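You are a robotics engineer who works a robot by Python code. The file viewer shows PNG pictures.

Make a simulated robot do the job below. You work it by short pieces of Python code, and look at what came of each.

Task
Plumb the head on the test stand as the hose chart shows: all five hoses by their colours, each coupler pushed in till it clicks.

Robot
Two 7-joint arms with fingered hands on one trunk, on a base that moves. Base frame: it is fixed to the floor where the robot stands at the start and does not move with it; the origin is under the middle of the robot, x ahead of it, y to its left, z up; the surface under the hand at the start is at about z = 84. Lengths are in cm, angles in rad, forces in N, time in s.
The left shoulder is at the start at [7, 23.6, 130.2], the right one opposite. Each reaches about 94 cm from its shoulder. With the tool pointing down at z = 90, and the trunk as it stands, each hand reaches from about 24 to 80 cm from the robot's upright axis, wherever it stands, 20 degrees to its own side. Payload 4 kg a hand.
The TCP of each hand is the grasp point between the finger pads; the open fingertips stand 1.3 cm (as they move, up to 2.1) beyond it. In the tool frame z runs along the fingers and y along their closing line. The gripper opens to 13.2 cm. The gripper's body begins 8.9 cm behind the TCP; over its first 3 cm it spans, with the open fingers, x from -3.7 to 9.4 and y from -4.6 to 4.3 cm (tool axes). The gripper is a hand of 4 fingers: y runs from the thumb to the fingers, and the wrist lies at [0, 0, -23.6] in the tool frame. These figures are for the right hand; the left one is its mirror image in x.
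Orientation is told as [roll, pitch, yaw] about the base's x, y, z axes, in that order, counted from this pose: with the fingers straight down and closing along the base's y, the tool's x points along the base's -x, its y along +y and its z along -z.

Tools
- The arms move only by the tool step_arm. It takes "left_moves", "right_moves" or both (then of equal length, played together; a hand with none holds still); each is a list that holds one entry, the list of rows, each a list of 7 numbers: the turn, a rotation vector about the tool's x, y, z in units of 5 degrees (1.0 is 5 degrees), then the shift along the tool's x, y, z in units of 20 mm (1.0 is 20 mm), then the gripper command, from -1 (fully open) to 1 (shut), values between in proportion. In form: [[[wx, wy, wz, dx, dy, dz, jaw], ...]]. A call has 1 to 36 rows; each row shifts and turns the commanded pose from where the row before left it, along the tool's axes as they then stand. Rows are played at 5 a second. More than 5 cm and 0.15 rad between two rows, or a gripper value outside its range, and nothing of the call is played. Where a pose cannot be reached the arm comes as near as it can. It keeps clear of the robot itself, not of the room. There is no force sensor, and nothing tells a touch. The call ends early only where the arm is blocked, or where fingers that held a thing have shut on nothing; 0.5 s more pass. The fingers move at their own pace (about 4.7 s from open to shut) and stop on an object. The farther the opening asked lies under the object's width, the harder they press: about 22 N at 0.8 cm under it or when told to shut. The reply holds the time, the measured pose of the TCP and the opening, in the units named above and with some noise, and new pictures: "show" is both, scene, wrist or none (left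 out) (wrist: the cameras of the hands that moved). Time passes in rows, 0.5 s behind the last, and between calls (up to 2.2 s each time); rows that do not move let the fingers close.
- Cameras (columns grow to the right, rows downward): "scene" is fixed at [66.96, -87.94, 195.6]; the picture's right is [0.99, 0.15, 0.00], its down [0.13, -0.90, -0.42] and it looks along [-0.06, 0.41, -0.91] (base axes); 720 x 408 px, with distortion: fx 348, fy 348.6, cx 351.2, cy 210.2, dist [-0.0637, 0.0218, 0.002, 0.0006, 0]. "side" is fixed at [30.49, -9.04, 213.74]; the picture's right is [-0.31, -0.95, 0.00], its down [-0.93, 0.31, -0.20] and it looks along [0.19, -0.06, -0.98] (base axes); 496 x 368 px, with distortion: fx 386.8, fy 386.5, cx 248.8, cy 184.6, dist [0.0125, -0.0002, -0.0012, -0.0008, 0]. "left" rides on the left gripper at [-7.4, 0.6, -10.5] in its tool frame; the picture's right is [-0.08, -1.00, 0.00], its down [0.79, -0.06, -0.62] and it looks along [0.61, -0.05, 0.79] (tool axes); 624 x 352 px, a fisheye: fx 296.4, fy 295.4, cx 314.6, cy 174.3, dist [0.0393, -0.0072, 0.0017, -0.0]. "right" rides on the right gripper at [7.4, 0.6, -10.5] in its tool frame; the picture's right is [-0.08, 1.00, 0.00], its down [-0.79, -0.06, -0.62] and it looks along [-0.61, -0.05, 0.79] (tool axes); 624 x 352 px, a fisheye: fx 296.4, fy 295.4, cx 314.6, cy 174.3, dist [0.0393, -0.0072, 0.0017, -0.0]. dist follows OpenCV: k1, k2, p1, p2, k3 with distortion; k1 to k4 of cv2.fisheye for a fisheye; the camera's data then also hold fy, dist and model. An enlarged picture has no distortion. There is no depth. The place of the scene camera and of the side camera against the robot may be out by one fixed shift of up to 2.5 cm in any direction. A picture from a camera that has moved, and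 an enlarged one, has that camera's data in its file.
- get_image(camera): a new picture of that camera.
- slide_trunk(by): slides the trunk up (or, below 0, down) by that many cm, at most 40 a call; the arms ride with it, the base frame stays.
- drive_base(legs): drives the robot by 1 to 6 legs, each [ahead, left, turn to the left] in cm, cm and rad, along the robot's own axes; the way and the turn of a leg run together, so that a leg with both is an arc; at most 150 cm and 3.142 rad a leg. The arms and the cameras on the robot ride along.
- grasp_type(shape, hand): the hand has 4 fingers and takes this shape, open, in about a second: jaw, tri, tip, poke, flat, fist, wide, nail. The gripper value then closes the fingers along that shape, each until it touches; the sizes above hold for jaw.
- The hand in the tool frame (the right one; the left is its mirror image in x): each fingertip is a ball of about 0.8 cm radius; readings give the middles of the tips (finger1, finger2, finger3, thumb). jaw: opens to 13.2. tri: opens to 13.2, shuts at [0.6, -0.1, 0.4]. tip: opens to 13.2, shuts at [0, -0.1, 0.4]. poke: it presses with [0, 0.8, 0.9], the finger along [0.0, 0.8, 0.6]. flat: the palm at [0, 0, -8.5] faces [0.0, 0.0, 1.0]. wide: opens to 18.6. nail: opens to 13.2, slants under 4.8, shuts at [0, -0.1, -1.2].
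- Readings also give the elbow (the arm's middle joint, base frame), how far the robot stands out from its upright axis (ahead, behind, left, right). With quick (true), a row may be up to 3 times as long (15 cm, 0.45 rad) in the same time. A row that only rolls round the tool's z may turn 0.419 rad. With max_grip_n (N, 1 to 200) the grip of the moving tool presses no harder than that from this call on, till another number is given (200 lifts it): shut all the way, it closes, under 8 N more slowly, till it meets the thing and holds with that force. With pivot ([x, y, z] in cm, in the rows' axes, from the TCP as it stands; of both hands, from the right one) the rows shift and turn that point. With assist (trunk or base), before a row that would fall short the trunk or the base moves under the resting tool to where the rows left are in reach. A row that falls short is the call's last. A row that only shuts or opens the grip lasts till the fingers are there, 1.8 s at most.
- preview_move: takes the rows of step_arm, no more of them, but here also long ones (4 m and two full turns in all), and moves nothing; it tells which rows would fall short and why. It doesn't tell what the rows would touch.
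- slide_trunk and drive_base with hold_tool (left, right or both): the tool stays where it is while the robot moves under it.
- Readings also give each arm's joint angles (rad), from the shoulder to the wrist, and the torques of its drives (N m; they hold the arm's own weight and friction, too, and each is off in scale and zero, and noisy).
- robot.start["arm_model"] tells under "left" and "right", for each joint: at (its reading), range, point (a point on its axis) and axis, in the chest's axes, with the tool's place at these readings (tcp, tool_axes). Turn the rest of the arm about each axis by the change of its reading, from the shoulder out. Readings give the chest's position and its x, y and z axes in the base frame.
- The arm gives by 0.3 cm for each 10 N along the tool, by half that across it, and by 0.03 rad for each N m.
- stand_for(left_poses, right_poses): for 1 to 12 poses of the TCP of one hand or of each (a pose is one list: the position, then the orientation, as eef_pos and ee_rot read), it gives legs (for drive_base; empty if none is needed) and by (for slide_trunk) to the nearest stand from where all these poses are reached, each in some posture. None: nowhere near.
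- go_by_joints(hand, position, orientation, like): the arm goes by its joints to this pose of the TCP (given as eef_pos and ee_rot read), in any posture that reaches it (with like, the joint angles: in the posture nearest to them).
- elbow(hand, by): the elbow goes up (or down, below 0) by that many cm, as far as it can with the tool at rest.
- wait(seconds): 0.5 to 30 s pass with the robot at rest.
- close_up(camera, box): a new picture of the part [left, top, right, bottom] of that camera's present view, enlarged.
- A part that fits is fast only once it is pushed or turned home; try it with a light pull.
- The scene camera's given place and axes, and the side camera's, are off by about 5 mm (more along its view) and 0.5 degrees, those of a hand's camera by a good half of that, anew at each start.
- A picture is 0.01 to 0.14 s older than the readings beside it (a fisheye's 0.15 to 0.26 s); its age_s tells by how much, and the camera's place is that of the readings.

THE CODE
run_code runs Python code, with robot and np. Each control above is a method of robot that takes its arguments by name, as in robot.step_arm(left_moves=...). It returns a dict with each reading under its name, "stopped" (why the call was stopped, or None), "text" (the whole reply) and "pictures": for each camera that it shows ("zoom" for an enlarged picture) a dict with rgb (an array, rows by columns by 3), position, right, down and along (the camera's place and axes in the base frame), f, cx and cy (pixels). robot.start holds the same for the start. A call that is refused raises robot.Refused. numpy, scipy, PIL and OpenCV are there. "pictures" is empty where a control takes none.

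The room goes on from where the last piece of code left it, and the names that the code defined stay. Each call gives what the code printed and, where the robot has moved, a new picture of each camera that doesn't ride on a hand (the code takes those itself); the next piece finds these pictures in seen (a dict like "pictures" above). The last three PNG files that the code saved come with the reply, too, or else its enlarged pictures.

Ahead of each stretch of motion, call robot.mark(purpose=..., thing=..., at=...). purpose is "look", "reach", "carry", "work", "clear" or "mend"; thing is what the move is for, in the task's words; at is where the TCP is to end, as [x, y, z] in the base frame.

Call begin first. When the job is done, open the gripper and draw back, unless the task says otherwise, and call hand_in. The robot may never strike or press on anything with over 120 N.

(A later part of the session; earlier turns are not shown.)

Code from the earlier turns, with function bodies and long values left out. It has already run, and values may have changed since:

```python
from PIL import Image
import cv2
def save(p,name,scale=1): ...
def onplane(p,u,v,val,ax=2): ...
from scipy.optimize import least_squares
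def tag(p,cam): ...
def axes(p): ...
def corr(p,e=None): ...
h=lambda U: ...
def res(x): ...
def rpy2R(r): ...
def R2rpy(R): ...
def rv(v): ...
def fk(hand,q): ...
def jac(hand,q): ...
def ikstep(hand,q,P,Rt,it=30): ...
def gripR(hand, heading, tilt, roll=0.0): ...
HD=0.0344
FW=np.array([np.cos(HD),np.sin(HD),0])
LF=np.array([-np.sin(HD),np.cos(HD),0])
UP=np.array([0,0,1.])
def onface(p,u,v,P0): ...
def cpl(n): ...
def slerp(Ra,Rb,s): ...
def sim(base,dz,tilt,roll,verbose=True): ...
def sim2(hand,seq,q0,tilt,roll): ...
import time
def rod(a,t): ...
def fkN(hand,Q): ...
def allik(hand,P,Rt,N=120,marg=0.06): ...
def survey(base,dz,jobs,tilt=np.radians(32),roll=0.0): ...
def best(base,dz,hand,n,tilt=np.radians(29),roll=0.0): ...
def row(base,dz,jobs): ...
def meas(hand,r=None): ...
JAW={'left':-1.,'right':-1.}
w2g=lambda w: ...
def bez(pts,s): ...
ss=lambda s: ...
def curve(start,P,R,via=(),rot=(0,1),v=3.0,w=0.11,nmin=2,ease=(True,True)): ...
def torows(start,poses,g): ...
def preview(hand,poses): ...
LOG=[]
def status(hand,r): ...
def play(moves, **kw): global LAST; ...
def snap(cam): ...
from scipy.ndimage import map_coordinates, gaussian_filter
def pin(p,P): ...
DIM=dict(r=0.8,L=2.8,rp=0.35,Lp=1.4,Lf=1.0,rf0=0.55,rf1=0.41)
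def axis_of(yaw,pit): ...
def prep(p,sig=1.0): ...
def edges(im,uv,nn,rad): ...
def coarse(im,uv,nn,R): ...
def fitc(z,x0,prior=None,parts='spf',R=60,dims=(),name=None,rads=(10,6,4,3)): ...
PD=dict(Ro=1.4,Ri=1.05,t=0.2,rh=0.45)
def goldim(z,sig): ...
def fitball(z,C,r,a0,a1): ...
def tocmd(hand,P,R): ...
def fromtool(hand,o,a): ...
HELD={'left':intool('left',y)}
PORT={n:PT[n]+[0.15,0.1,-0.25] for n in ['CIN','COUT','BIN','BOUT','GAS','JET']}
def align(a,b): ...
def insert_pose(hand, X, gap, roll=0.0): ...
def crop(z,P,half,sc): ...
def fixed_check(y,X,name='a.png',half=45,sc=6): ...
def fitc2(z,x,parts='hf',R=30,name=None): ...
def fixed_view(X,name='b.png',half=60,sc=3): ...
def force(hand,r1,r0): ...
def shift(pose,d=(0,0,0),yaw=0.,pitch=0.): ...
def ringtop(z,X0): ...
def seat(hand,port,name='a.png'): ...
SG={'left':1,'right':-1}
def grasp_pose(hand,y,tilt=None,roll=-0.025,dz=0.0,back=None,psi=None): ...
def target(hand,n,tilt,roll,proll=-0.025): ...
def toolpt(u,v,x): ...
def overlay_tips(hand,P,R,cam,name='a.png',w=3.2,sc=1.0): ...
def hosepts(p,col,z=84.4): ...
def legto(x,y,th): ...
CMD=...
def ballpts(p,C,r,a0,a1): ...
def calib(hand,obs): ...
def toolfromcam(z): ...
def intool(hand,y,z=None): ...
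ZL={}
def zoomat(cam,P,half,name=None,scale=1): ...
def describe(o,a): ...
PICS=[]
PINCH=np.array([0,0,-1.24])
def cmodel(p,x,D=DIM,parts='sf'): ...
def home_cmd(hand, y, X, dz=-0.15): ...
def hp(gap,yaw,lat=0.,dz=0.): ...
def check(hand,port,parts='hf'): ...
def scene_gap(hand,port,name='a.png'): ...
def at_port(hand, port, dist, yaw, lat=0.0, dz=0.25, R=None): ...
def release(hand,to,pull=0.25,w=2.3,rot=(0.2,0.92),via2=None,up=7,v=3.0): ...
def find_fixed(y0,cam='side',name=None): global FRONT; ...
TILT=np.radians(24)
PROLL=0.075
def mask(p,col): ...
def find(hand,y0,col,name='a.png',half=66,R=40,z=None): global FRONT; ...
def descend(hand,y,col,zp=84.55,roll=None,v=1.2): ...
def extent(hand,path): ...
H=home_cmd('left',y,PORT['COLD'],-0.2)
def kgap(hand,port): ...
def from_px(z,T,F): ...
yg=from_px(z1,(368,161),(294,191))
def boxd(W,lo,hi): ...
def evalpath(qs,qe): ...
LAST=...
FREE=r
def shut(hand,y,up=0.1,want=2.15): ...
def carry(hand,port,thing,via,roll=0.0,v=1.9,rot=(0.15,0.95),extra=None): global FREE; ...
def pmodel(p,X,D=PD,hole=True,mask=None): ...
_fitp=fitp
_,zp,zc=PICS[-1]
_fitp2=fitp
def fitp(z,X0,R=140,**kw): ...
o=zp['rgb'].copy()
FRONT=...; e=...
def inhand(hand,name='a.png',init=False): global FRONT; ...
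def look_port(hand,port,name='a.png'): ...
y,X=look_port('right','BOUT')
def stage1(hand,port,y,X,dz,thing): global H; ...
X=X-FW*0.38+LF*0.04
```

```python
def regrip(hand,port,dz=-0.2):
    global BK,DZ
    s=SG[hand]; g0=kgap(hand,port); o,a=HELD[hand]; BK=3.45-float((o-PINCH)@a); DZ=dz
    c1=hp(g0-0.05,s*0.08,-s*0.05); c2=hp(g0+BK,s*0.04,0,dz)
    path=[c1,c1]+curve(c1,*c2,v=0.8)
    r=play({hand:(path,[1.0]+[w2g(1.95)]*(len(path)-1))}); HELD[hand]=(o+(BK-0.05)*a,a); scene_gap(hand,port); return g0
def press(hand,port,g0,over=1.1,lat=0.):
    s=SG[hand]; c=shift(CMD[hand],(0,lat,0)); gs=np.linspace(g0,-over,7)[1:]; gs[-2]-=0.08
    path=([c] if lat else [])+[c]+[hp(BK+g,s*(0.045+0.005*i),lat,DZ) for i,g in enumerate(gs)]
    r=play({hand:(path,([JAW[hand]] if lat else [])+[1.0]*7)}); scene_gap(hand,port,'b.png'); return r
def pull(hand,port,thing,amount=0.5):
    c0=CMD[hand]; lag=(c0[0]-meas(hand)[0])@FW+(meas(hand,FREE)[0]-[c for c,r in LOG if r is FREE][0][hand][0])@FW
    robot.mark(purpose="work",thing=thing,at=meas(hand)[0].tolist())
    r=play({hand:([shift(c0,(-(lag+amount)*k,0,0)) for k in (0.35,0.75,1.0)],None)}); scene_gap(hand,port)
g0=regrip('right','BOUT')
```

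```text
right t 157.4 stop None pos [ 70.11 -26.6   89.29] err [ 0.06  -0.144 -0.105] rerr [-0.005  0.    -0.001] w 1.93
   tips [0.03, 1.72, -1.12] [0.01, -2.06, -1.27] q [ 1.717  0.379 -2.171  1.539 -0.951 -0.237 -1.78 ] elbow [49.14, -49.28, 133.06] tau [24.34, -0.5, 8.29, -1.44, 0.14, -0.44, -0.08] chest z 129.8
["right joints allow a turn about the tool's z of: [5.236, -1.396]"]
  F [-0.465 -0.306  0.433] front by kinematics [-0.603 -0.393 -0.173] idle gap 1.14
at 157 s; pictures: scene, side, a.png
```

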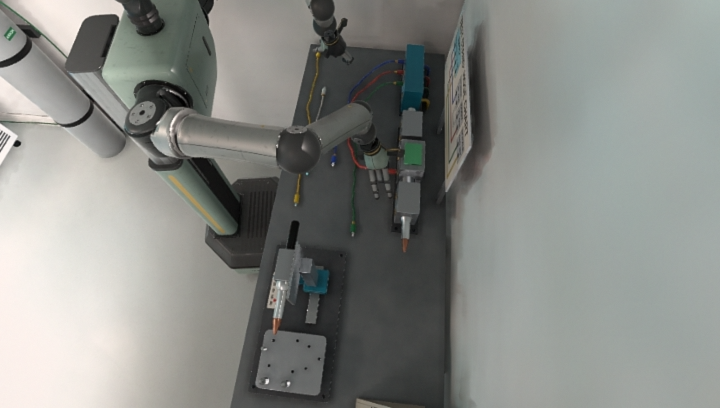

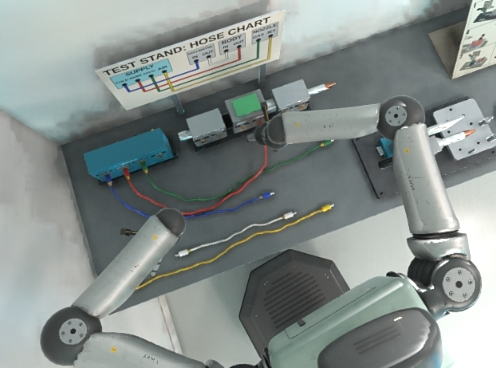

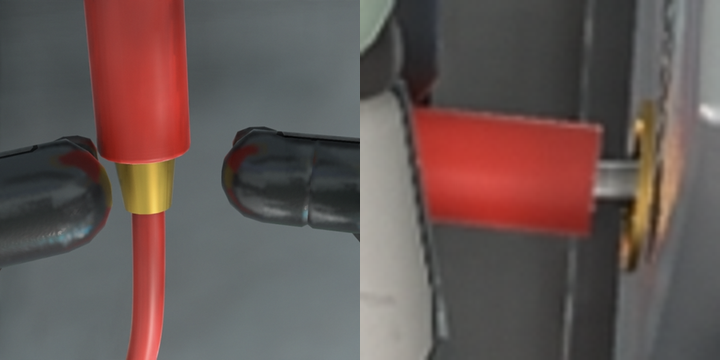

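```python
r=press('right','BOUT',g0,over=1.15,lat=0.22)
if force('right',r,FREE)[0][0]>17 and kgap('right','BOUT')<0.1: pull('right','BOUT',"red hose's coupler: light pull at BODY OUT")
```

```text
right t 160.1 stop None pos [ 70.88 -26.23  89.22] err [-0.941 -0.04  -0.175] rerr [-0.004  0.012  0.009] w 0.43
   tips [0.02, 0.88, -1.05] [-0.05, -1.22, -1.42] q [ 1.702  0.349 -2.164  1.468 -0.956 -0.201 -1.789] elbow [49.49, -48.25, 132.61] tau [35.83, 1.87, 10.45, -8.71, 2.46, -5.41, 0.01] chest z 129.76
["right joints allow a turn about the tool's z of: [5.236, -1.396]"]
  F [20.801  2.012  4.426] front by kinematics [ 0.192 -0.042 -0.238] idle gap 0.24
right t 161.1 stop None pos [ 70.7  -26.26  89.36] err [ 0.391 -0.018 -0.035] rerr [-0.001  0.003  0.002] w 0.22
   tips [-0.03, 0.82, -1.07] [-0.02, -1.28, -1.33] q [ 1.71   0.365 -2.159  1.51  -0.967 -0.227 -1.761] elbow [48.93, -48.69, 132.64] tau [24.09, -1.02, 9.0, -0.45, -0.59, 0.36, 0.09] chest z 129.89
["right joints allow a turn about the tool's z of: [5.061, -1.396]"]
  F [-6.087 -1.674  4.686] front by kinematics [ 0.002 -0.066 -0.102] idle gap 0.49
at 161 s; pictures: scene, side, b.png, a.png
```

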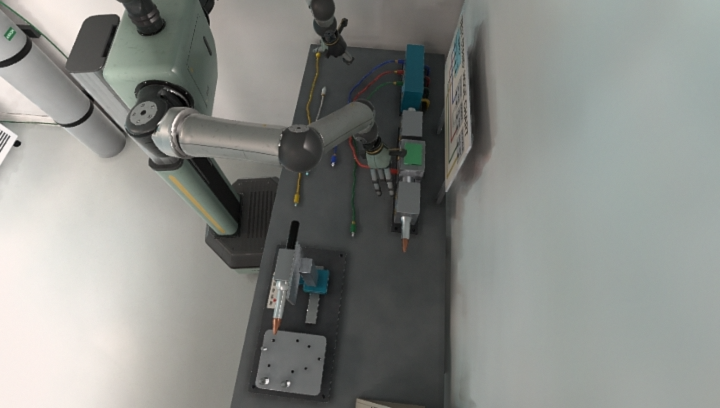

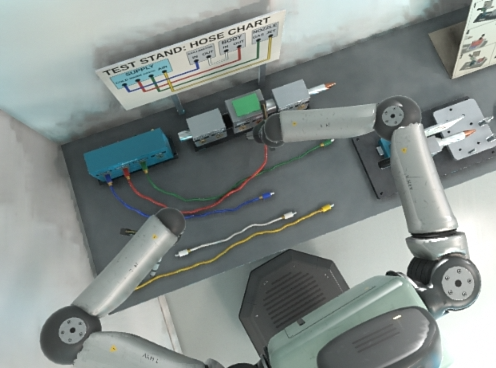

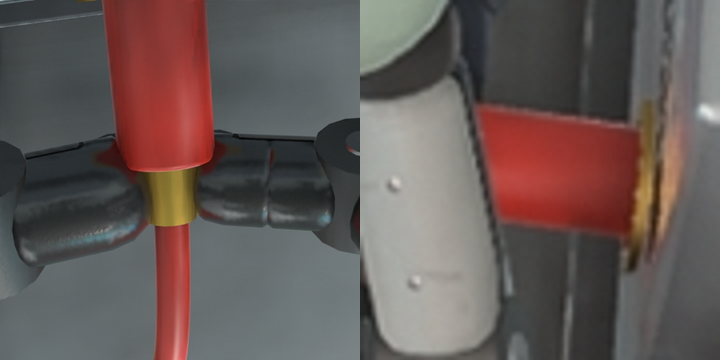

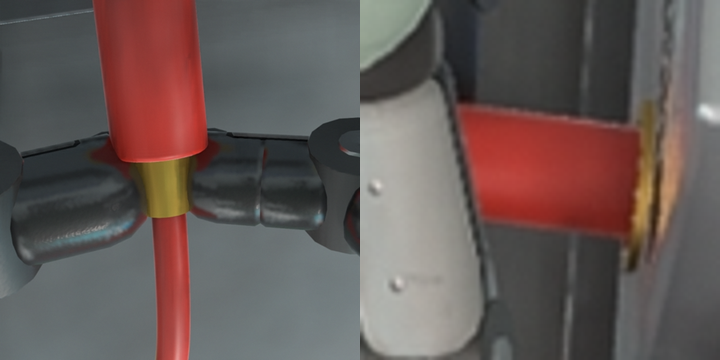

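```python
def find_fixed(y0,col,cam='scene',name='b.png',span=3.0,dyaw=0.6):
    x0=np.array(y0,float); x0[2]=85.3; z=zoomat(cam,x0[:3]-1.3*axis_of(x0[3],0),41 if cam=='side' else 60); p=corr(z); M=gaussian_filter(mask(z,col).astype(float),0.7); best_=(-9,None)
    S,T=np.meshgrid(np.linspace(-2.6,-.2,7),np.linspace(-.65,.65,5)); S=S.ravel()[:,None];T=T.ravel()[:,None]
    So=np.r_[np.linspace(-2.6,-.2,7),np.linspace(-2.6,-.2,7),.5,.5,-3.35,-3.35][:,None]; To=np.r_[[1.]*7,[-1.]*7,.6,-.6,.72,-.72][:,None]
    G=np.array([[i,j] for i in np.arange(-span,span,.08) for j in np.arange(-span,span,.08)])
    c=pin(p,x0[:3]); D=G@np.vstack([pin(p,x0[:3]+[1,0,0])-c,pin(p,x0[:3]+[0,1,0])-c])
    f=lambda u:map_coordinates(M,[(D[:,None]+u)[...,1],(D[:,None]+u)[...,0]],order=1).mean(1)
    for dy in np.arange(-dyaw,dyaw,.03):
        a=axis_of(x0[3]+dy,0); b=np.cross(UP,a); sc=f(pin(p,x0[:3]+S*a+T*b))-f(pin(p,x0[:3]+So*a+To*b)); k=sc>=sc.max()-0.004
        if sc.max()>best_[0]: best_=(sc.max(),np.r_[x0[:2]+G[k].mean(0),85.3,x0[3]+dy,0])
    y=best_[1]; im,u0,v0=crop(z,y[:3]-1.3*axis_of(y[3],0),130,1); a=axis_of(y[3],0)
    for u,v in pin(p,y[:3]+np.array([1.4,0,-2.8,-3.8])[:,None]*a): cv2.circle(im,(int(u-u0+.5),int(v-v0+.5)),2,(255,0,255),-1)
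    save(im,name); y=y+[0.3,-0.1,-0.55,0,0]; print('  fixed',y,'score %.2f'%best_[0]); return y,best_[0]>0.85
def goto_next(hand,y,col,thing,extra=None,**kw):
    global FREE
    Pg,Rg=grasp_pose(hand,y,psi=0.0,roll=PROLL,back=2.15)
    path,g=release(hand,(Pg+UP*2.6,Rg),pull=0,**kw); path.append(path[-1]); g.append(g[-1])
    pv=preview(hand,path+[(Pg-UP*.3,Rg)]); print(pv.split('\n')[0],len(path),extent(hand,path))
    if not pv.startswith('every'): return y,False
    robot.mark(purpose="reach",thing=thing,at=Pg.tolist())
    r=play({hand:(path,g),**(extra or {})}); FREE=r
    if r['stopped']: return y,False
    y,ok=find(hand,y,col)
    if ok: y,ok=descend(hand,y,col,zp=84.72 if hand=='right' else 84.62)
    return y,ok
yg,ok=find_fixed(yg,'g')
if ok: y,ok=goto_next('right',yg,'g',"green hose's other coupler")
```

```text
fixed [ 61.13  -47.695  84.75   -1.496   0.   ] score 1.00
every row is in reach 20 (array([ 49.584, -51.286,  84.788]), array([ 75.995, -19.177, 104.692]))
right t 166.0 stop None pos [ 60.82 -46.11  86.33] err [ 0.017 -0.041  0.101] rerr [-0.001  0.001  0.002] w 2.34
   tips [0.0, 2.01, -1.12] [0.0, -2.1, -1.33] q [ 1.702  0.449 -2.318  1.497 -1.302  0.058 -0.45 ] elbow [48.72, -52.07, 131.9] tau [23.34, -0.92, 6.65, -1.44, -0.94, -0.09, -0.11] chest z 129.91
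["right joints allow a turn about the tool's z of: [3.491, -2.618]"]
  find [ 61.326 -47.834  84.737  -1.477  -0.025] score 1.01 fit 0.21 0.16 OK
right t 167.4 stop None pos [ 61.19 -46.47  83.79] err [ 0.253 -0.141  0.291] rerr [-0.004 -0.003 -0.004] w 2.42
   tips [0.0, 2.01, -1.12] [0.03, -2.02, -1.46] q [ 1.651  0.435 -2.332  1.447 -1.265  0.031 -0.476] elbow [48.83, -51.37, 130.33] tau [18.46, -0.45, 5.73, -0.24, 0.49, 0.62, -0.11] chest z 129.91
["right joints allow a turn about the tool's z of: [3.491, -2.618]"]
  F [ -1.235   0.766 -10.622]
  find [ 61.36  -47.884  84.862  -1.48   -0.001] score 1.02 fit 0.18 0.09 OK
  pinch from front 2.08 above axis 0.34 aside -0.04 tilt 24.3 yaw -0.0
at 167 s; pictures: scene, side, b.png, a.png
```

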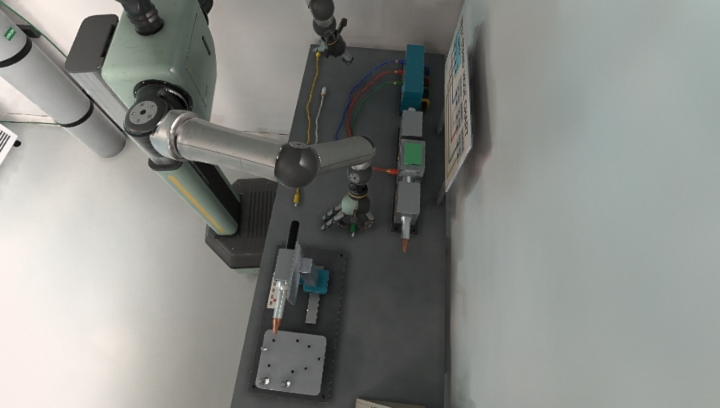

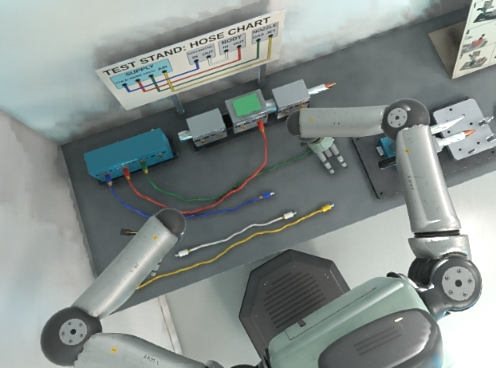

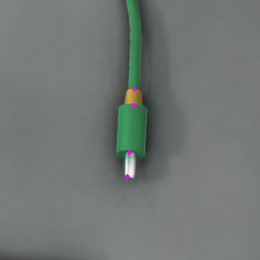

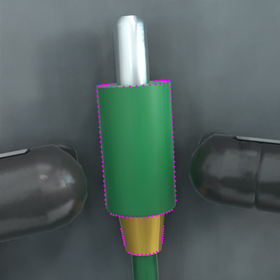

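```python
for n,d in dict(GAS=-9.1,JET=-14.9,BIN=6.0,COUT=14.1,CIN=19.9).items(): PORT[n]=PORT['BOUT']+d*LF
def carry(hand,port,thing,via,roll=0.0,v=1.9,rot=(0.15,0.95),extra=None):
    global FREE
    P,R=insert_pose(hand,PORT[port],3.3,roll); P,R=shift((P,R),(0,0,0.1),-0.012*SG[hand],-0.025); P0=CMD[hand][0]
    path=curve(CMD[hand],P,R,via=via(P0,P),rot=rot,v=v,w=0.12); path=path[:-1]+[(0.2*path[-2][0]+0.8*P,R),(P,R)]; ex=extent(hand,path); print(len(path),ex)
    pv=preview(hand,path+[shift((P,R),(3.2,0,0),0.12*SG[hand])]); print(pv.split('\n')[0])
    if not(pv.startswith('every') and 0.8<LAST[hand+'_width']<1.25 and ex[1][1]<40.2): return None,None
    robot.mark(purpose="carry",thing=thing,at=(P+FW*3.3).tolist())
    r=play({hand:(path,None),**(extra or {})}); FREE=r
    if r['stopped'] is not None: return None,None
    y,X=look_port(hand,port); fixed_check(y,X,'b.png',half=60,sc=4); return y,X
shut('right',y)
y,X=carry('right','GAS',"green hose's coupler to NOZZLE GAS",lambda P0,P:[P0+UP*6+[-1,2,0],P-FW*8+UP*0.5])
```

```text
right t 169.4 stop None pos [ 60.96 -46.33  83.84] err [ 0.029 -0.074  0.241] rerr [ 0.001  0.005 -0.001] w 1.04
   tips [0.05, 1.1, -1.23] [0.06, -1.64, -1.4] q [ 1.651  0.435 -2.328  1.447 -1.265  0.038 -0.482] elbow [48.83, -51.37, 130.33] tau [19.49, -0.1, 4.85, -0.94, -0.09, 0.08, 0.01] chest z 129.89
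["right joints allow a turn about the tool's z of: [3.491, -2.618]"]
  pinch from front 2.06 above axis 0.18 aside 0.18 tilt 23.3 yaw -0.1
  fit 0.17 0.10 dz -0.06
20 (array([ 49.327, -51.344,  82.584]), array([ 74.718, -28.58 , 101.711]))
every row is in reach
right t 173.9 stop None pos [ 69.   -35.72  89.87] err [-0.049 -0.223  0.129] rerr [-0.002 -0.002  0.001] w 1.0
   tips [-0.07, 1.25, -1.16] [-0.02, -1.55, -1.27] q [ 1.73   0.658 -2.159  1.702 -0.918 -0.293 -1.984] elbow [46.51, -58.83, 132.83] tau [22.59, -1.1, 9.08, -1.28, 0.42, -0.46, -0.08] chest z 129.82
["right joints allow a turn about the tool's z of: [5.236, -1.222]"]
  pinch from front 2.09 above axis 0.46 aside 0.17 tilt 25.1 yaw -0.0
  fit 0.43 0.18 dz 0.05
  port [ 73.917 -35.251  90.601] moved [-0.019 -0.096 -0.008] fit 0.24 tip-port [-1.922 -0.007 -0.258] yaw 0.5 pitch -3.2
at 174 s; pictures: scene, side, a.png, b.png
```

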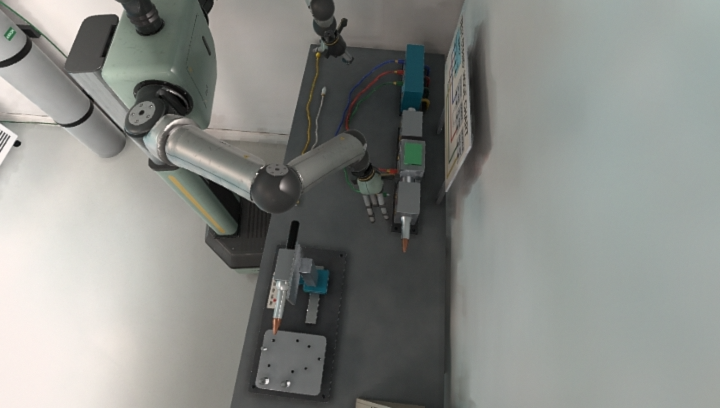

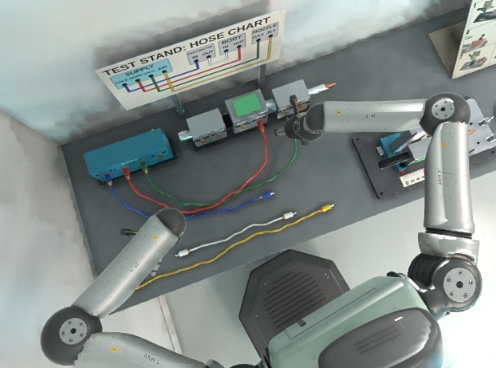

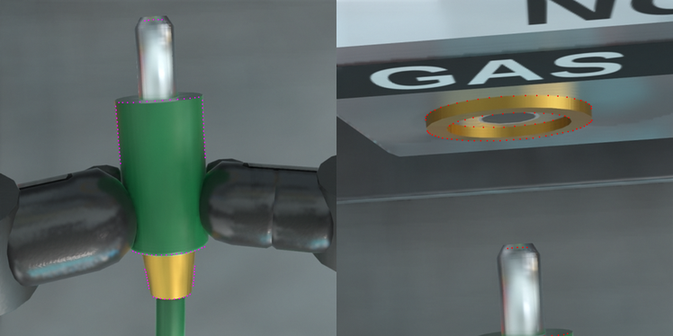

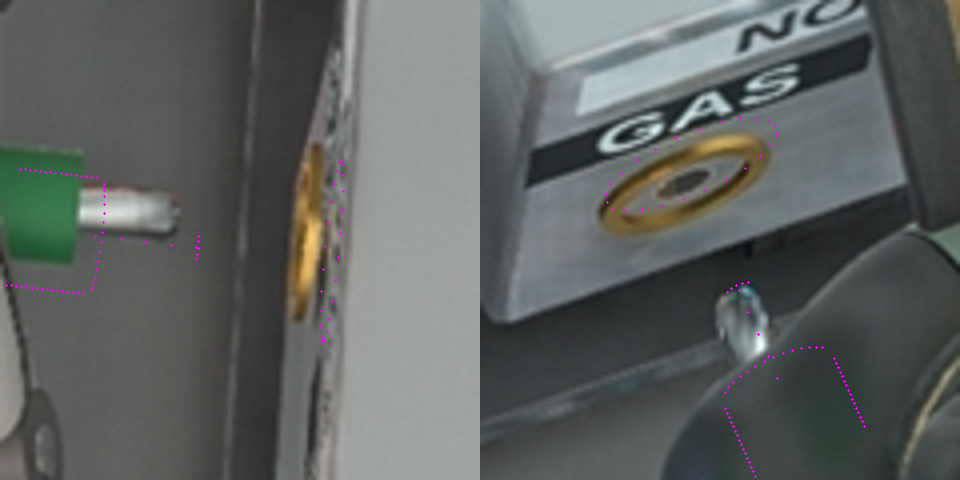

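```python
def fuse(hand,y,X,name='b.png'):
    zs=[zoomat('scene',X-FW*2,60) for _ in range(3)]; z=dict(zs[0]); z['rgb']=np.mean([q['rgb'] for q in zs],0).astype(np.uint8); p=corr(z); cam=corr(PICS[-1][2])['position']
    g=np.clip(goldim(z,0.6)[...,0],-5,60); t=np.linspace(0,2*np.pi,60,endpoint=False)[:,None]
    ui=pin(p,X-0.09*FW+1.12*(np.cos(t)*LF+np.sin(t)*UP)); c=p['position']-X; n=c-(c@FW)*FW; n/=np.linalg.norm(n); b=np.cross(FW,n)
    uo=pin(p,np.vstack([X-0.09*FW+k*b for k in (1.38,1.45,-1.38,-1.45)]+[X-0.36*FW+k*b for k in (-.7,0,.7)]))
    D=np.array([[i,j] for i in np.arange(-18,6,.25) for j in np.arange(-12,8,.25)])
    f=lambda u:map_coordinates(g,[(D[:,None]+u)[...,1],(D[:,None]+u)[...,0]],order=1).mean(1)
    sc=f(ui)-0.7*f(uo); d=D[sc>sc.max()-0.7].mean(0); p['cx']+=d[0]; p['cy']+=d[1]
    a0=axis_of(y[3],y[4]); A0,B0=y[:3]-2*a0,y[:3]+1.4*a0
    def pose(w):
        A_=A0+(cam-A0)/(cam-A0)[2]*w[0]; B_=B0+(cam-B0)/(cam-B0)[2]*w[1]; a=(B_-A_)/np.linalg.norm(B_-A_)
        return np.r_[(A_*1.4+B_*2)/3.4+FW*w[2],np.arctan2(a[1],a[0]),np.arcsin(a[2])]
    def mod(w):
        x=pose(w); a=axis_of(x[3],x[4]); bb=np.cross(a,n); segs=[x[:3]+np.linspace(s0,s1,k)[:,None]*a+r*bb for s0,s1,k,r in ((-.85,-.15,10,.8),(-.85,-.15,10,-.8),(.2,1.1,6,.34),(.2,1.1,6,-.34))]
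        segs+=[x[:3]+0.8*(np.cos(tt)*n+np.sin(tt)*bb) for tt in (np.linspace(.6,1.1,4)[:,None],np.linspace(-1.1,-.6,4)[:,None])]
        uv=[pin(p,s) for s in segs]; tt=np.vstack([np.gradient(u,axis=0) for u in uv]); tt/=np.linalg.norm(tt,axis=1)[:,None]; return np.vstack(uv),np.c_[-tt[:,1],tt[:,0]]
    im=prep(z,0.6); w=np.array([0.15,0.2,0.]); wt=np.r_[[1]*20,[.3]*12,[1]*8]
    for rad in (5,3,2):
        uv,nn=mod(w); E,_=edges(im,uv,nn,rad); s=least_squares(lambda w:np.r_[((mod(w)[0]-E)*nn).sum(1)*wt,(pose(w)[4]-0.5*y[4])*4],w,loss='soft_l1',f_scale=.4); w=s.x
    y2=pose(w); o,u0,v0=crop(z,X-FW*2.2,60,4)
    for u,v in np.vstack([mod(w)[0],pin(p,X-0.08*FW+1.25*(np.cos(t)*LF+np.sin(t)*UP))[::2]]): cv2.circle(o,(int((u-u0+.5)*4),int((v-v0+.5)*4)),1,(255,0,255),-1)
    save(o[110:350],name); B=np.stack([FW,LF,UP]); a=axis_of(y2[3],y2[4])
    print('  fused: off',d,'w',w,'res %.2f'%np.median(abs(s.fun)),'front',B@(y2[:3]-X),'tip',B@(y2[:3]+1.4*a-X),'yaw %.1f pitch %.1f'%(np.degrees(y2[3]-HD),np.degrees(y2[4])))
    return y2
y2=fuse('right',y,X); describe(*intool('right',y2,PICS[-1][2]))
```

```text
fused: off [-6.25  -5.074] w [0.025 0.443 0.056] res 0.56 front [-3.266 -0.027  0.092] tip [-1.869 -0.021  0.186] yaw 0.3 pitch 3.8
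  pinch from front 2.09 above axis 0.45 aside 0.17 tilt 18.0 yaw 0.2
at 174 s; pictures: b.png
```

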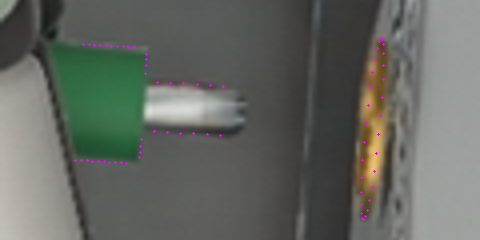

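```python
def insert_a(hand,port,y2,X,thing):
    HELD[hand]=intool(hand,y2,PICS[-1][2]); r=stage1(hand,port,y2,X,-0.03,thing); Image.open('a.png').save('b.png')
    F=force(hand,r,FREE)[0]
    if r['stopped'] is None and F[0]<11 and kgap(hand,port)<0.85:
        yy,e=fitc(zoomat(hand,fromtool(hand,*HELD[hand])[:3]-2*FW,76),fromtool(hand,*HELD[hand]),parts='hfi',R=40); o,a=intool(hand,yy); sl=(HELD[hand][0]-o)@a; print('  slip %.2f'%sl)
        if abs(sl)<0.3: return regrip(hand,port)
g0=insert_a('right','GAS',y2,X,"green hose's coupler into NOZZLE GAS")
```

```text
right t 176.2 stop None pos [ 71.57 -35.26  89.71] err [-0.234  0.048 -0.021] rerr [-0.001  0.002  0.005] w 0.98
   tips [0.03, 1.04, -1.05] [0.03, -1.61, -1.42] q [ 1.705  0.574 -2.124  1.515 -0.983 -0.159 -1.937] elbow [47.77, -55.83, 132.19] tau [26.66, 0.59, 8.79, -3.1, 0.43, -1.88, 0.07] chest z 129.77
["right joints allow a turn about the tool's z of: [5.236, -1.222]"]
  F [ 4.457 -2.482  3.023] front by kinematics [-0.634  0.111  0.288] idle gap -0.03
  slip 0.13
right t 178.9 stop None pos [ 70.21 -35.46  89.47] err [-0.058 -0.025 -0.061] rerr [-0.006  0.004 -0.004] w 2.02
   tips [-0.03, 1.84, -1.14] [0.04, -1.99, -1.31] q [ 1.714  0.611 -2.133  1.581 -0.967 -0.18  -1.979] elbow [47.3, -57.01, 132.57] tau [24.09, -0.62, 9.06, -1.0, 0.15, -0.3, -0.02] chest z 130.05
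["right joints allow a turn about the tool's z of: [5.236, -1.222]"]
  F [-1.908 -0.734  3.161] front by kinematics [-0.691 -0.06   0.049] idle gap 1.32
at 179 s; pictures: scene, side, b.png, a.png
```

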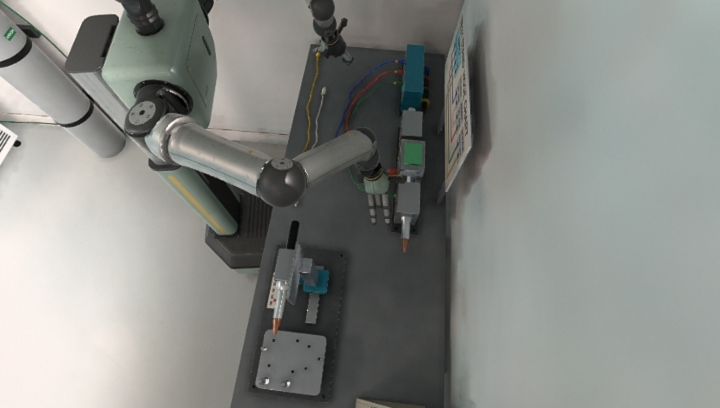

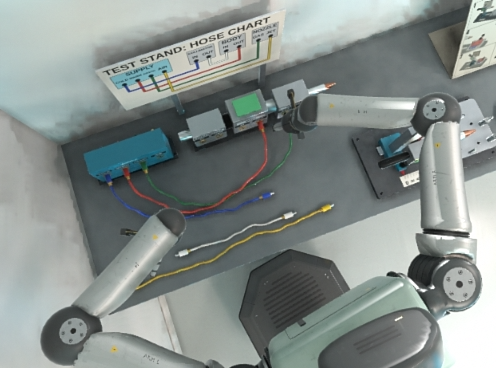

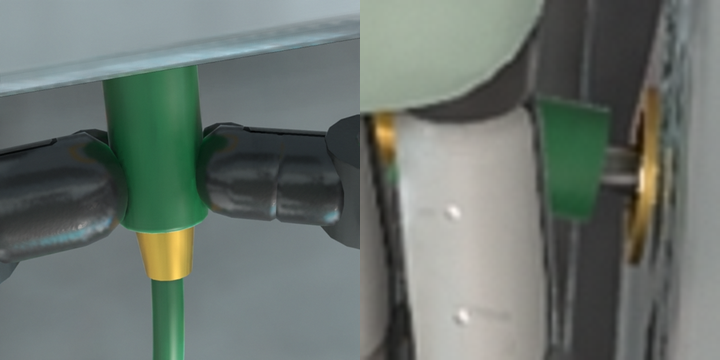

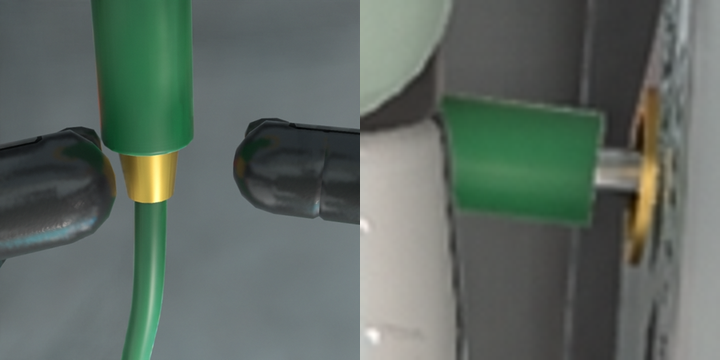

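```python
r=press('right','GAS',g0,over=1.15,lat=0.08)
if force('right',r,FREE)[0][0]>17 and kgap('right','GAS')<0.1: pull('right','GAS',"green hose's coupler: light pull at NOZZLE GAS")
yb,ok=find_fixed([50.3,-22.5,85,-1.55,0],'b','side',name='c.png')
```

```text
right t 182.0 stop None pos [ 71.11 -35.39  89.42] err [-0.938 -0.085 -0.111] rerr [0.001 0.004 0.013] w 0.36
   tips [-0.06, 0.8, -1.03] [-0.03, -1.35, -1.32] q [ 1.696  0.586 -2.129  1.524 -0.962 -0.157 -1.988] elbow [47.54, -56.42, 132.41] tau [34.72, 0.26, 12.36, -8.05, 3.4, -5.27, 0.1] chest z 129.92
["right joints allow a turn about the tool's z of: [5.236, -1.222]"]
  F [21.284  0.285  4.332] front by kinematics [ 0.211 -0.024 -0.001] idle gap 0.08
right t 182.9 stop None pos [ 70.76 -35.42  89.44] err [ 0.095 -0.068 -0.091] rerr [ 0.002 -0.003  0.005] w 0.24
   tips [0.02, 0.73, -1.0] [-0.03, -1.35, -1.32] q [ 1.705  0.602 -2.126  1.56  -0.969 -0.182 -1.967] elbow [47.45, -56.64, 132.6] tau [25.48, -0.54, 9.71, -0.81, -0.11, -0.16, 0.12] chest z 129.86
["right joints allow a turn about the tool's z of: [5.236, -1.222]"]
  F [-4.029 -1.257  7.043] front by kinematics [-0.148 -0.041  0.017] idle gap 0.50
  fixed [ 50.4  -22.32  84.75  -1.52   0.  ] score 1.00
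at 183 s; pictures: scene, side, b.png, a.png, c.png
```

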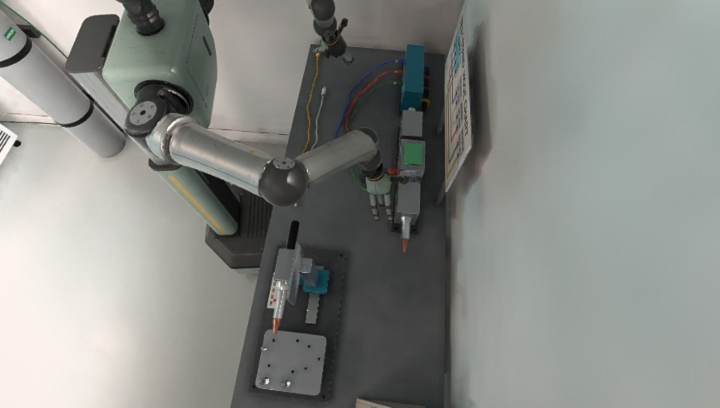

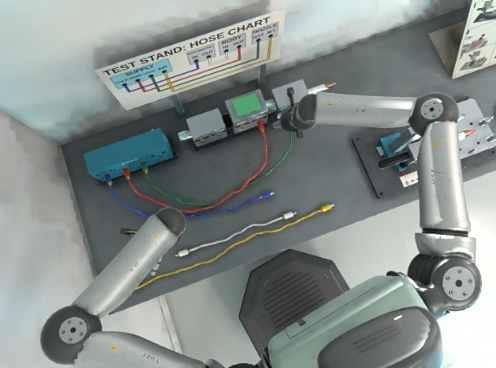

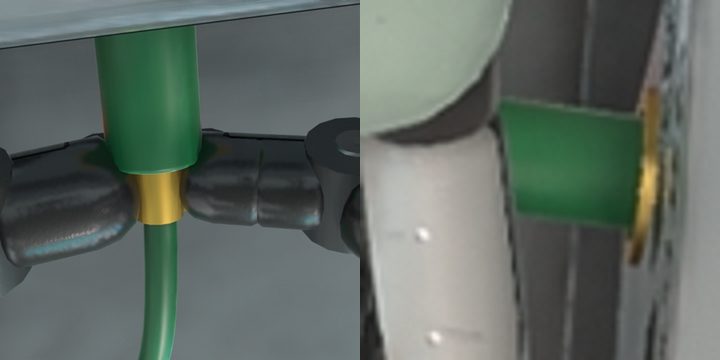

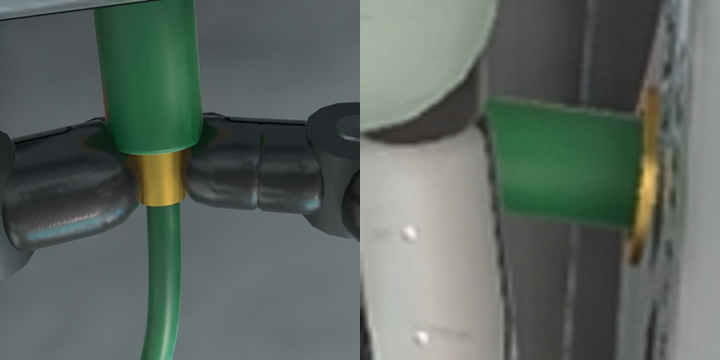

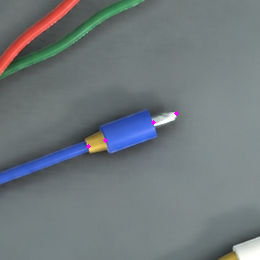

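```python
z1=zoomat('side',[54,-2,85],75,'b.png',1.3)
def goto_next(hand,y,col,thing,extra=None,pull=0,**kw):
    global FREE
    Pg,Rg=grasp_pose(hand,y,psi=0.0,roll=PROLL,back=2.15)
    path,g=release(hand,(Pg+UP*2.6,Rg),pull=pull,**kw); path.append(path[-1]); g.append(g[-1])
    pv=preview(hand,path+[(Pg-UP*.3,Rg)]); print(pv.split('\n')[0],len(path),extent(hand,path))
    if not pv.startswith('every'): return y,False
    robot.mark(purpose="reach",thing=thing,at=Pg.tolist())
    r=play({hand:(path,g),**(extra or {})}); FREE=r
    if r['stopped']: return y,False
    y,ok=find(hand,y,col)
    if ok: y,ok=descend(hand,y,col,zp=84.72 if hand=='right' else 84.62)
    return y,ok
y,ok=goto_next('right',yb,'b',"blue hose's other coupler",pull=0.25,up=9)
```

```text
every row is in reach 21 (array([ 38.938, -46.512,  84.788]), array([ 77.258, -18.448, 105.284]))
right t 187.8 stop None pos [ 50.04 -20.78  86.19] err [-0.072 -0.093 -0.039] rerr [0.    0.004 0.004] w 2.24
   tips [0.04, 1.91, -1.1] [0.02, -2.14, -1.2] q [ 1.691 -0.169 -2.283  1.389 -1.288  0.356  0.031] elbow [45.85, -31.05, 132.03] tau [22.52, 0.74, 6.14, -1.53, -0.87, 0.01, -0.1] chest z 129.82
["right joints allow a turn about the tool's z of: [2.967, -3.142]"]
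  find [ 50.262 -22.178  84.666  -1.545  -0.001] score 1.01 fit 0.10 0.13 OK
right t 189.5 stop None pos [ 50.21 -20.53  83.88] err [0.148 0.077 0.241] rerr [-0.002 -0.012 -0.001] w 2.3
   tips [0.04, 1.91, -1.1] [-0.03, -1.9, -1.38] q [ 1.634 -0.188 -2.309  1.323 -1.274  0.337  0.047] elbow [45.99, -30.66, 129.86] tau [19.07, 0.22, 5.96, -0.6, 0.35, 0.17, -0.07] chest z 129.83
["right joints allow a turn about the tool's z of: [2.967, -3.142]"]
  F [-1.336  0.793 -7.796]
  find [ 50.353 -22.187  84.861  -1.546  -0.02 ] score 1.02 fit 0.21 0.20 OK
  pinch from front 2.15 above axis 0.24 aside -0.04 tilt 25.3 yaw -0.3
at 189 s; pictures: scene, side, b.png, a.png
```

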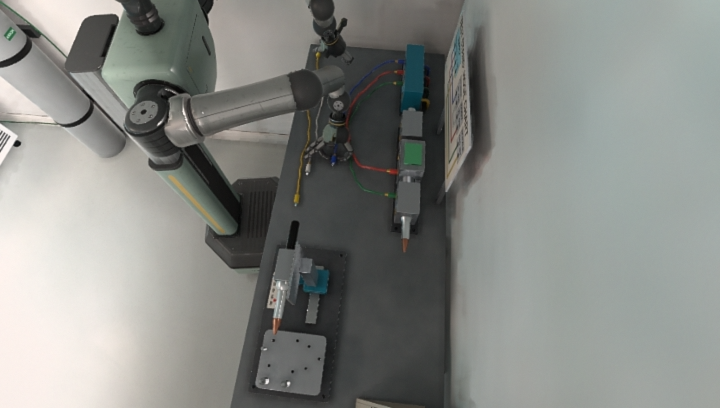

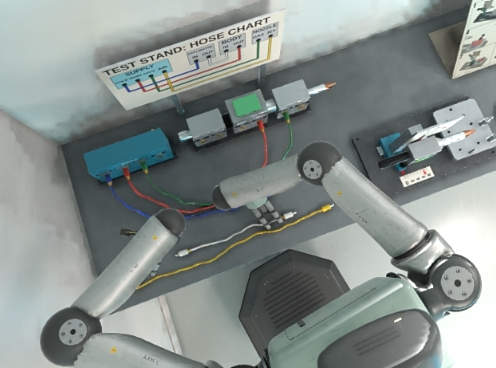

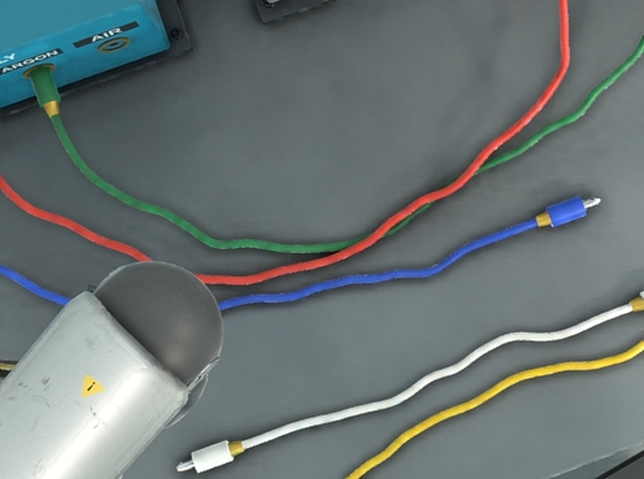

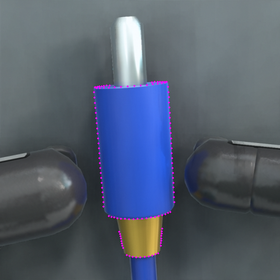

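```python
shut('right',y)
y,X=carry('right','CIN',"blue hose's coupler to COLLIMATOR IN",lambda P0,P:[P0+UP*8+[0,3,0],P-FW*11+UP*1.2],v=2.2)
if y is not None: y2=fuse('right',y,X); describe(*intool('right',y2,PICS[-1][2]))
```

```text
right t 191.5 stop None pos [ 49.95 -20.53  84.  ] err [-0.112  0.077  0.261] rerr [0.002 0.015 0.002] w 0.94
   tips [-0.01, 1.22, -1.03] [-0.02, -1.62, -1.28] q [ 1.634 -0.187 -2.306  1.318 -1.274  0.358  0.03 ] elbow [45.9, -30.36, 129.59] tau [21.16, 1.49, 3.79, -2.34, -0.66, -1.21, 0.2] chest z 129.82
["right joints allow a turn about the tool's z of: [2.967, -3.142]"]
  pinch from front 2.13 above axis 0.35 aside 0.16 tilt 22.9 yaw -0.7
  fit 0.14 0.11 dz 0.00
21 (array([ 38.959, -25.57 ,  82.777]), array([ 73.716,   0.433, 102.461]))
every row is in reach
right t 196.0 stop None pos [67.88 -6.57 89.9 ] err [-0.095 -0.064 -0.002] rerr [-0.001 -0.002 -0.   ] w 0.81
   tips [-0.04, 1.18, -0.98] [-0.01, -1.49, -1.17] q [ 1.644 -0.152 -2.129  1.047 -1.044 -0.038 -1.71 ] elbow [46.21, -31.29, 130.69] tau [24.98, 0.14, 6.51, -2.19, 0.2, -0.47, -0.01] chest z 129.8
["right joints allow a turn about the tool's z of: [6.283, -1.571]"]
  pinch from front 2.18 above axis 0.51 aside 0.14 tilt 21.7 yaw -0.3
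  fit 0.44 0.33 dz 0.03
  port [73.24  -6.281 89.536] moved [ 0.301 -0.109 -1.073] fit 1.13 tip-port [-2.156  0.129  1.077] yaw 0.4 pitch -0.2
  fused: off [ -8.    -11.938] w [0.153 0.055 0.137] res 0.35 front [-3.403  0.117  1.177] tip [-2.004  0.127  1.132] yaw 0.4 pitch -1.8
  pinch from front 2.34 above axis 0.35 aside 0.13 tilt 23.4 yaw -0.4
at 196 s; pictures: scene, side, a.png, b.png
```

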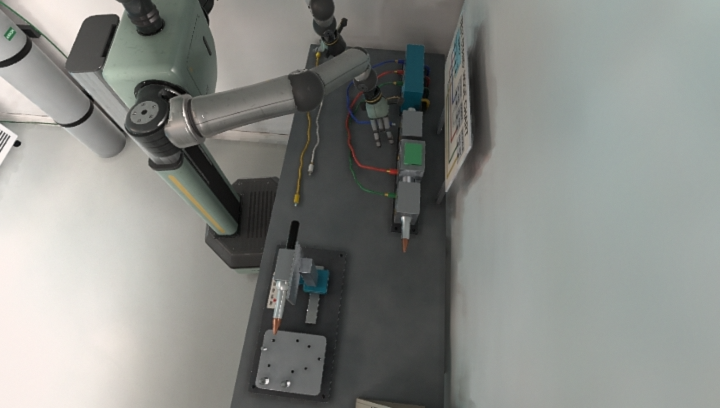

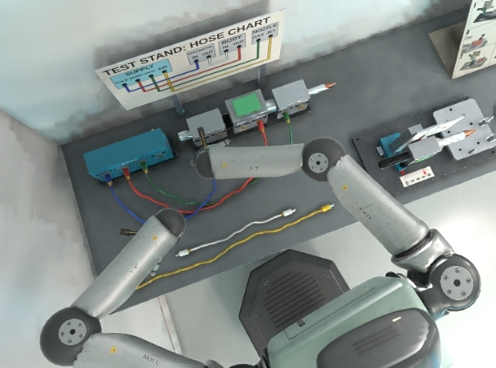

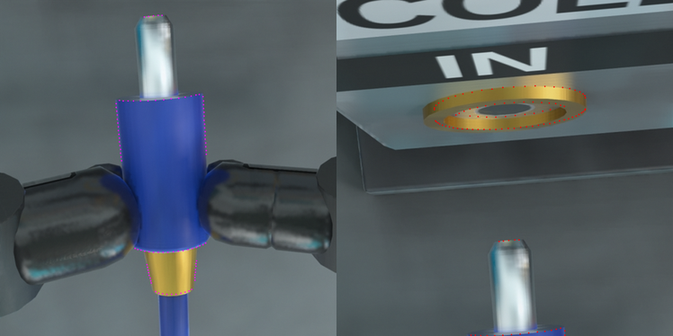

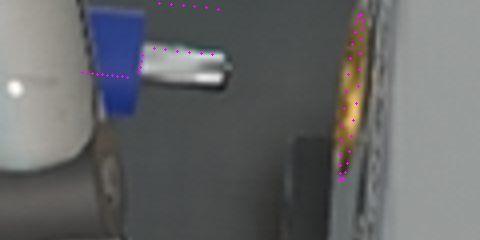

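```python
def fitp(z,X0,**kw):
    X1,_=_fitp2(z,X0,R=150); p=corr(z); X1=onplane(p,*pin(p,X1)[0],X0[2]); res=[]
    for dl in (0,-.08,.08,-.16,.16):
        for df in (0,-.04,.04):
            X,e=_fitp(z,X1+dl*LF+df*FW,R=0,hole=False,rads=(6,4,3,3))
            uv,nn=pmodel(p,X); g=edges(goldim(z,1.0),uv,nn,1.5)[1]; res.append((e+abs(X[2]-X0[2])*0.5-0.1*np.minimum(g,8).mean(),X,e))
    return min(res,key=lambda t:t[0])[1:]
_,zp,zc=PICS[-1]; X,e=fitp(zp,PORT['CIN']); print(X,e,np.stack([FW,LF,UP])@(y[:3]-X))
o=zp['rgb'].copy()
for u,v in pmodel(corr(zp),X,PD,False)[0]: cv2.circle(o,(int(round(u)),int(round(v))),1,(255,0,0),-1)
save(o[110:300,110:520],'a.png'); y2=fuse('right',y,X); describe(*intool('right',y2,zc))
```

```text
[73.039 -6.222 90.48 ] 0.14172560229678177 [-3.358  0.054  0.137]
  fused: off [-6.547 -2.5  ] w [ 0.072 -0.003 -0.023] res 0.33 front [-3.372  0.053  0.165] tip [-1.973  0.064  0.129] yaw 0.4 pitch -1.5
  pinch from front 2.17 above axis 0.44 aside 0.14 tilt 23.0 yaw -0.4
at 196 s; pictures: a.png, b.png
```

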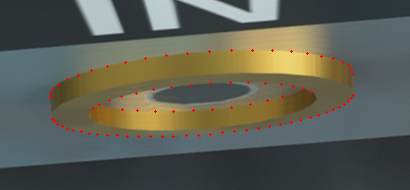

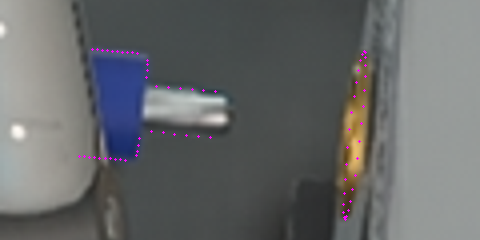

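```python
y2[4]=np.radians(-0.3)
g0=insert_a('right','CIN',y2,X,"blue hose's coupler into COLLIMATOR IN")
```

```text
right t 198.3 stop None pos [70.54 -6.21 89.7 ] err [-0.354  0.186  0.001] rerr [-0.005 -0.002  0.003] w 0.85
   tips [0.06, 1.26, -1.07] [-0.06, -1.49, -1.29] q [ 1.559 -0.239 -2.094  0.766 -1.105 -0.021 -1.772] elbow [44.8, -28.45, 127.84] tau [27.54, 1.53, 3.72, -3.93, 0.14, -1.51, -0.05] chest z 129.9
["right joints allow a turn about the tool's z of: [6.283, -1.571]"]
  F [ 4.622 -1.544  0.134] front by kinematics [-0.793  0.157  0.37 ] idle gap 0.29
  slip 0.09
right t 201.0 stop None pos [69.16 -6.69 89.45] err [-0.11  -0.17  -0.049] rerr [ 0.     0.002 -0.003] w 2.03
   tips [-0.03, 1.85, -1.07] [0.0, -2.02, -1.22] q [ 1.585 -0.171 -2.073  0.929 -1.086 -0.07  -1.761] elbow [45.83, -30.49, 128.89] tau [25.57, -0.13, 6.25, -2.48, 0.0, -0.41, -0.03] chest z 129.89
["right joints allow a turn about the tool's z of: [6.283, -1.571]"]
  F [-0.642 -0.626  1.133] front by kinematics [-0.95  -0.311  0.122] idle gap 1.90
at 201 s; pictures: scene, side, b.png, a.png
```

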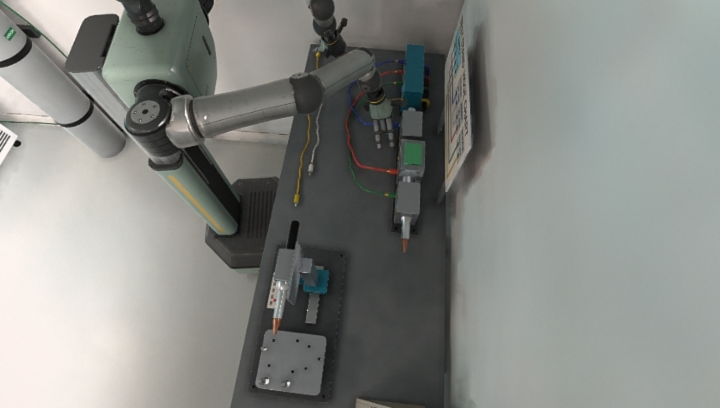

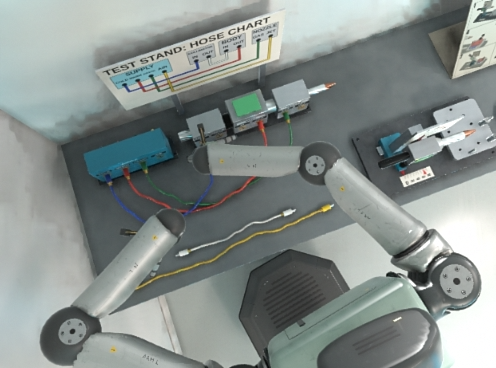

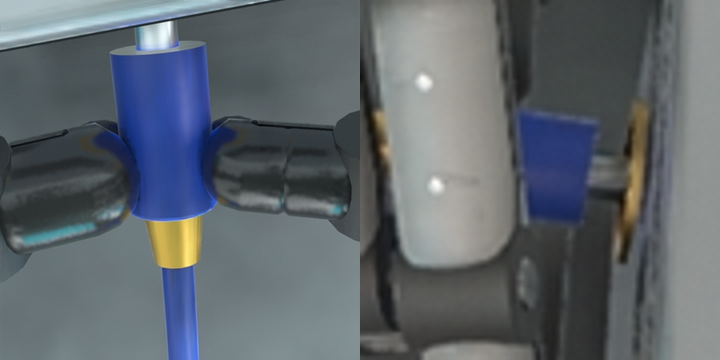

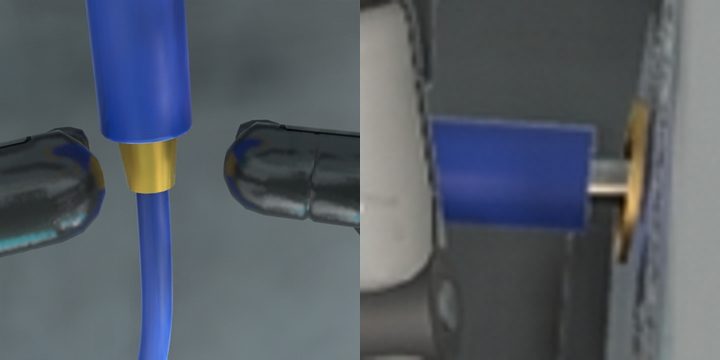

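```python
def press(hand,port,g0,over=1.15,lat=0.,fwd=0.,z0=0.,lat0=0.):
    s=SG[hand]; c=shift(CMD[hand],(fwd,lat+lat0,z0)); gs=np.linspace(g0-fwd,-over,7)[1:]; gs[-2]-=0.08; gs[0]+=0.12
    path=[c,c]+[hp(BK+g,s*(0.045+0.005*i),lat,DZ) for i,g in enumerate(gs)]
    r=play({hand:(path,[JAW[hand]]+[1.0]*7)}); scene_gap(hand,port,'b.png'); return r
r=press('right','CIN',g0,over=1.15,lat=0.12,fwd=0.2,z0=-0.28)
if force('right',r,FREE)[0][0]>17 and kgap('right','CIN')<0.1: pull('right','CIN',"blue hose's coupler: light pull at COLLIMATOR IN",0.65)
yw,ok=find_fixed([40.7,11.8,85,1.59,0],'w','side',name='c.png',span=2,dyaw=.3)
```

```text
right t 204.0 stop None pos [70.1  -6.14 89.27] err [-1.107  0.207 -0.229] rerr [-0.004  0.007  0.009] w 0.45
   tips [-0.01, 0.99, -1.1] [-0.01, -1.16, -1.37] q [ 1.557 -0.223 -2.098  0.792 -1.084 -0.014 -1.806] elbow [44.98, -28.72, 127.86] tau [36.96, 6.6, 2.6, -9.2, 2.75, -5.26, -0.01] chest z 129.88
["right joints allow a turn about the tool's z of: [6.283, -1.571]"]
  F [21.882  2.337  3.074] front by kinematics [ 0.015  0.22  -0.056] idle gap 0.44
right t 204.9 stop None pos [69.92 -6.4  89.32] err [ 0.364  0.004 -0.179] rerr [-0.003 -0.003  0.003] w 0.25
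   tips [0.03, 0.9, -1.15] [0.01, -1.15, -1.38] q [ 1.574 -0.194 -2.08   0.871 -1.093 -0.058 -1.763] elbow [45.47, -29.86, 128.23] tau [24.96, -1.08, 6.9, -1.06, -1.14, 0.65, 0.05] chest z 130.02
["right joints allow a turn about the tool's z of: [6.283, -1.571]"]
  F [-7.426 -3.12   4.705] front by kinematics [-0.185 -0.033 -0.01 ] idle gap 0.66
  fixed [41.   11.82 84.75  1.56  0.  ] score 1.00
at 205 s; pictures: scene, side, b.png, a.png, c.png
```

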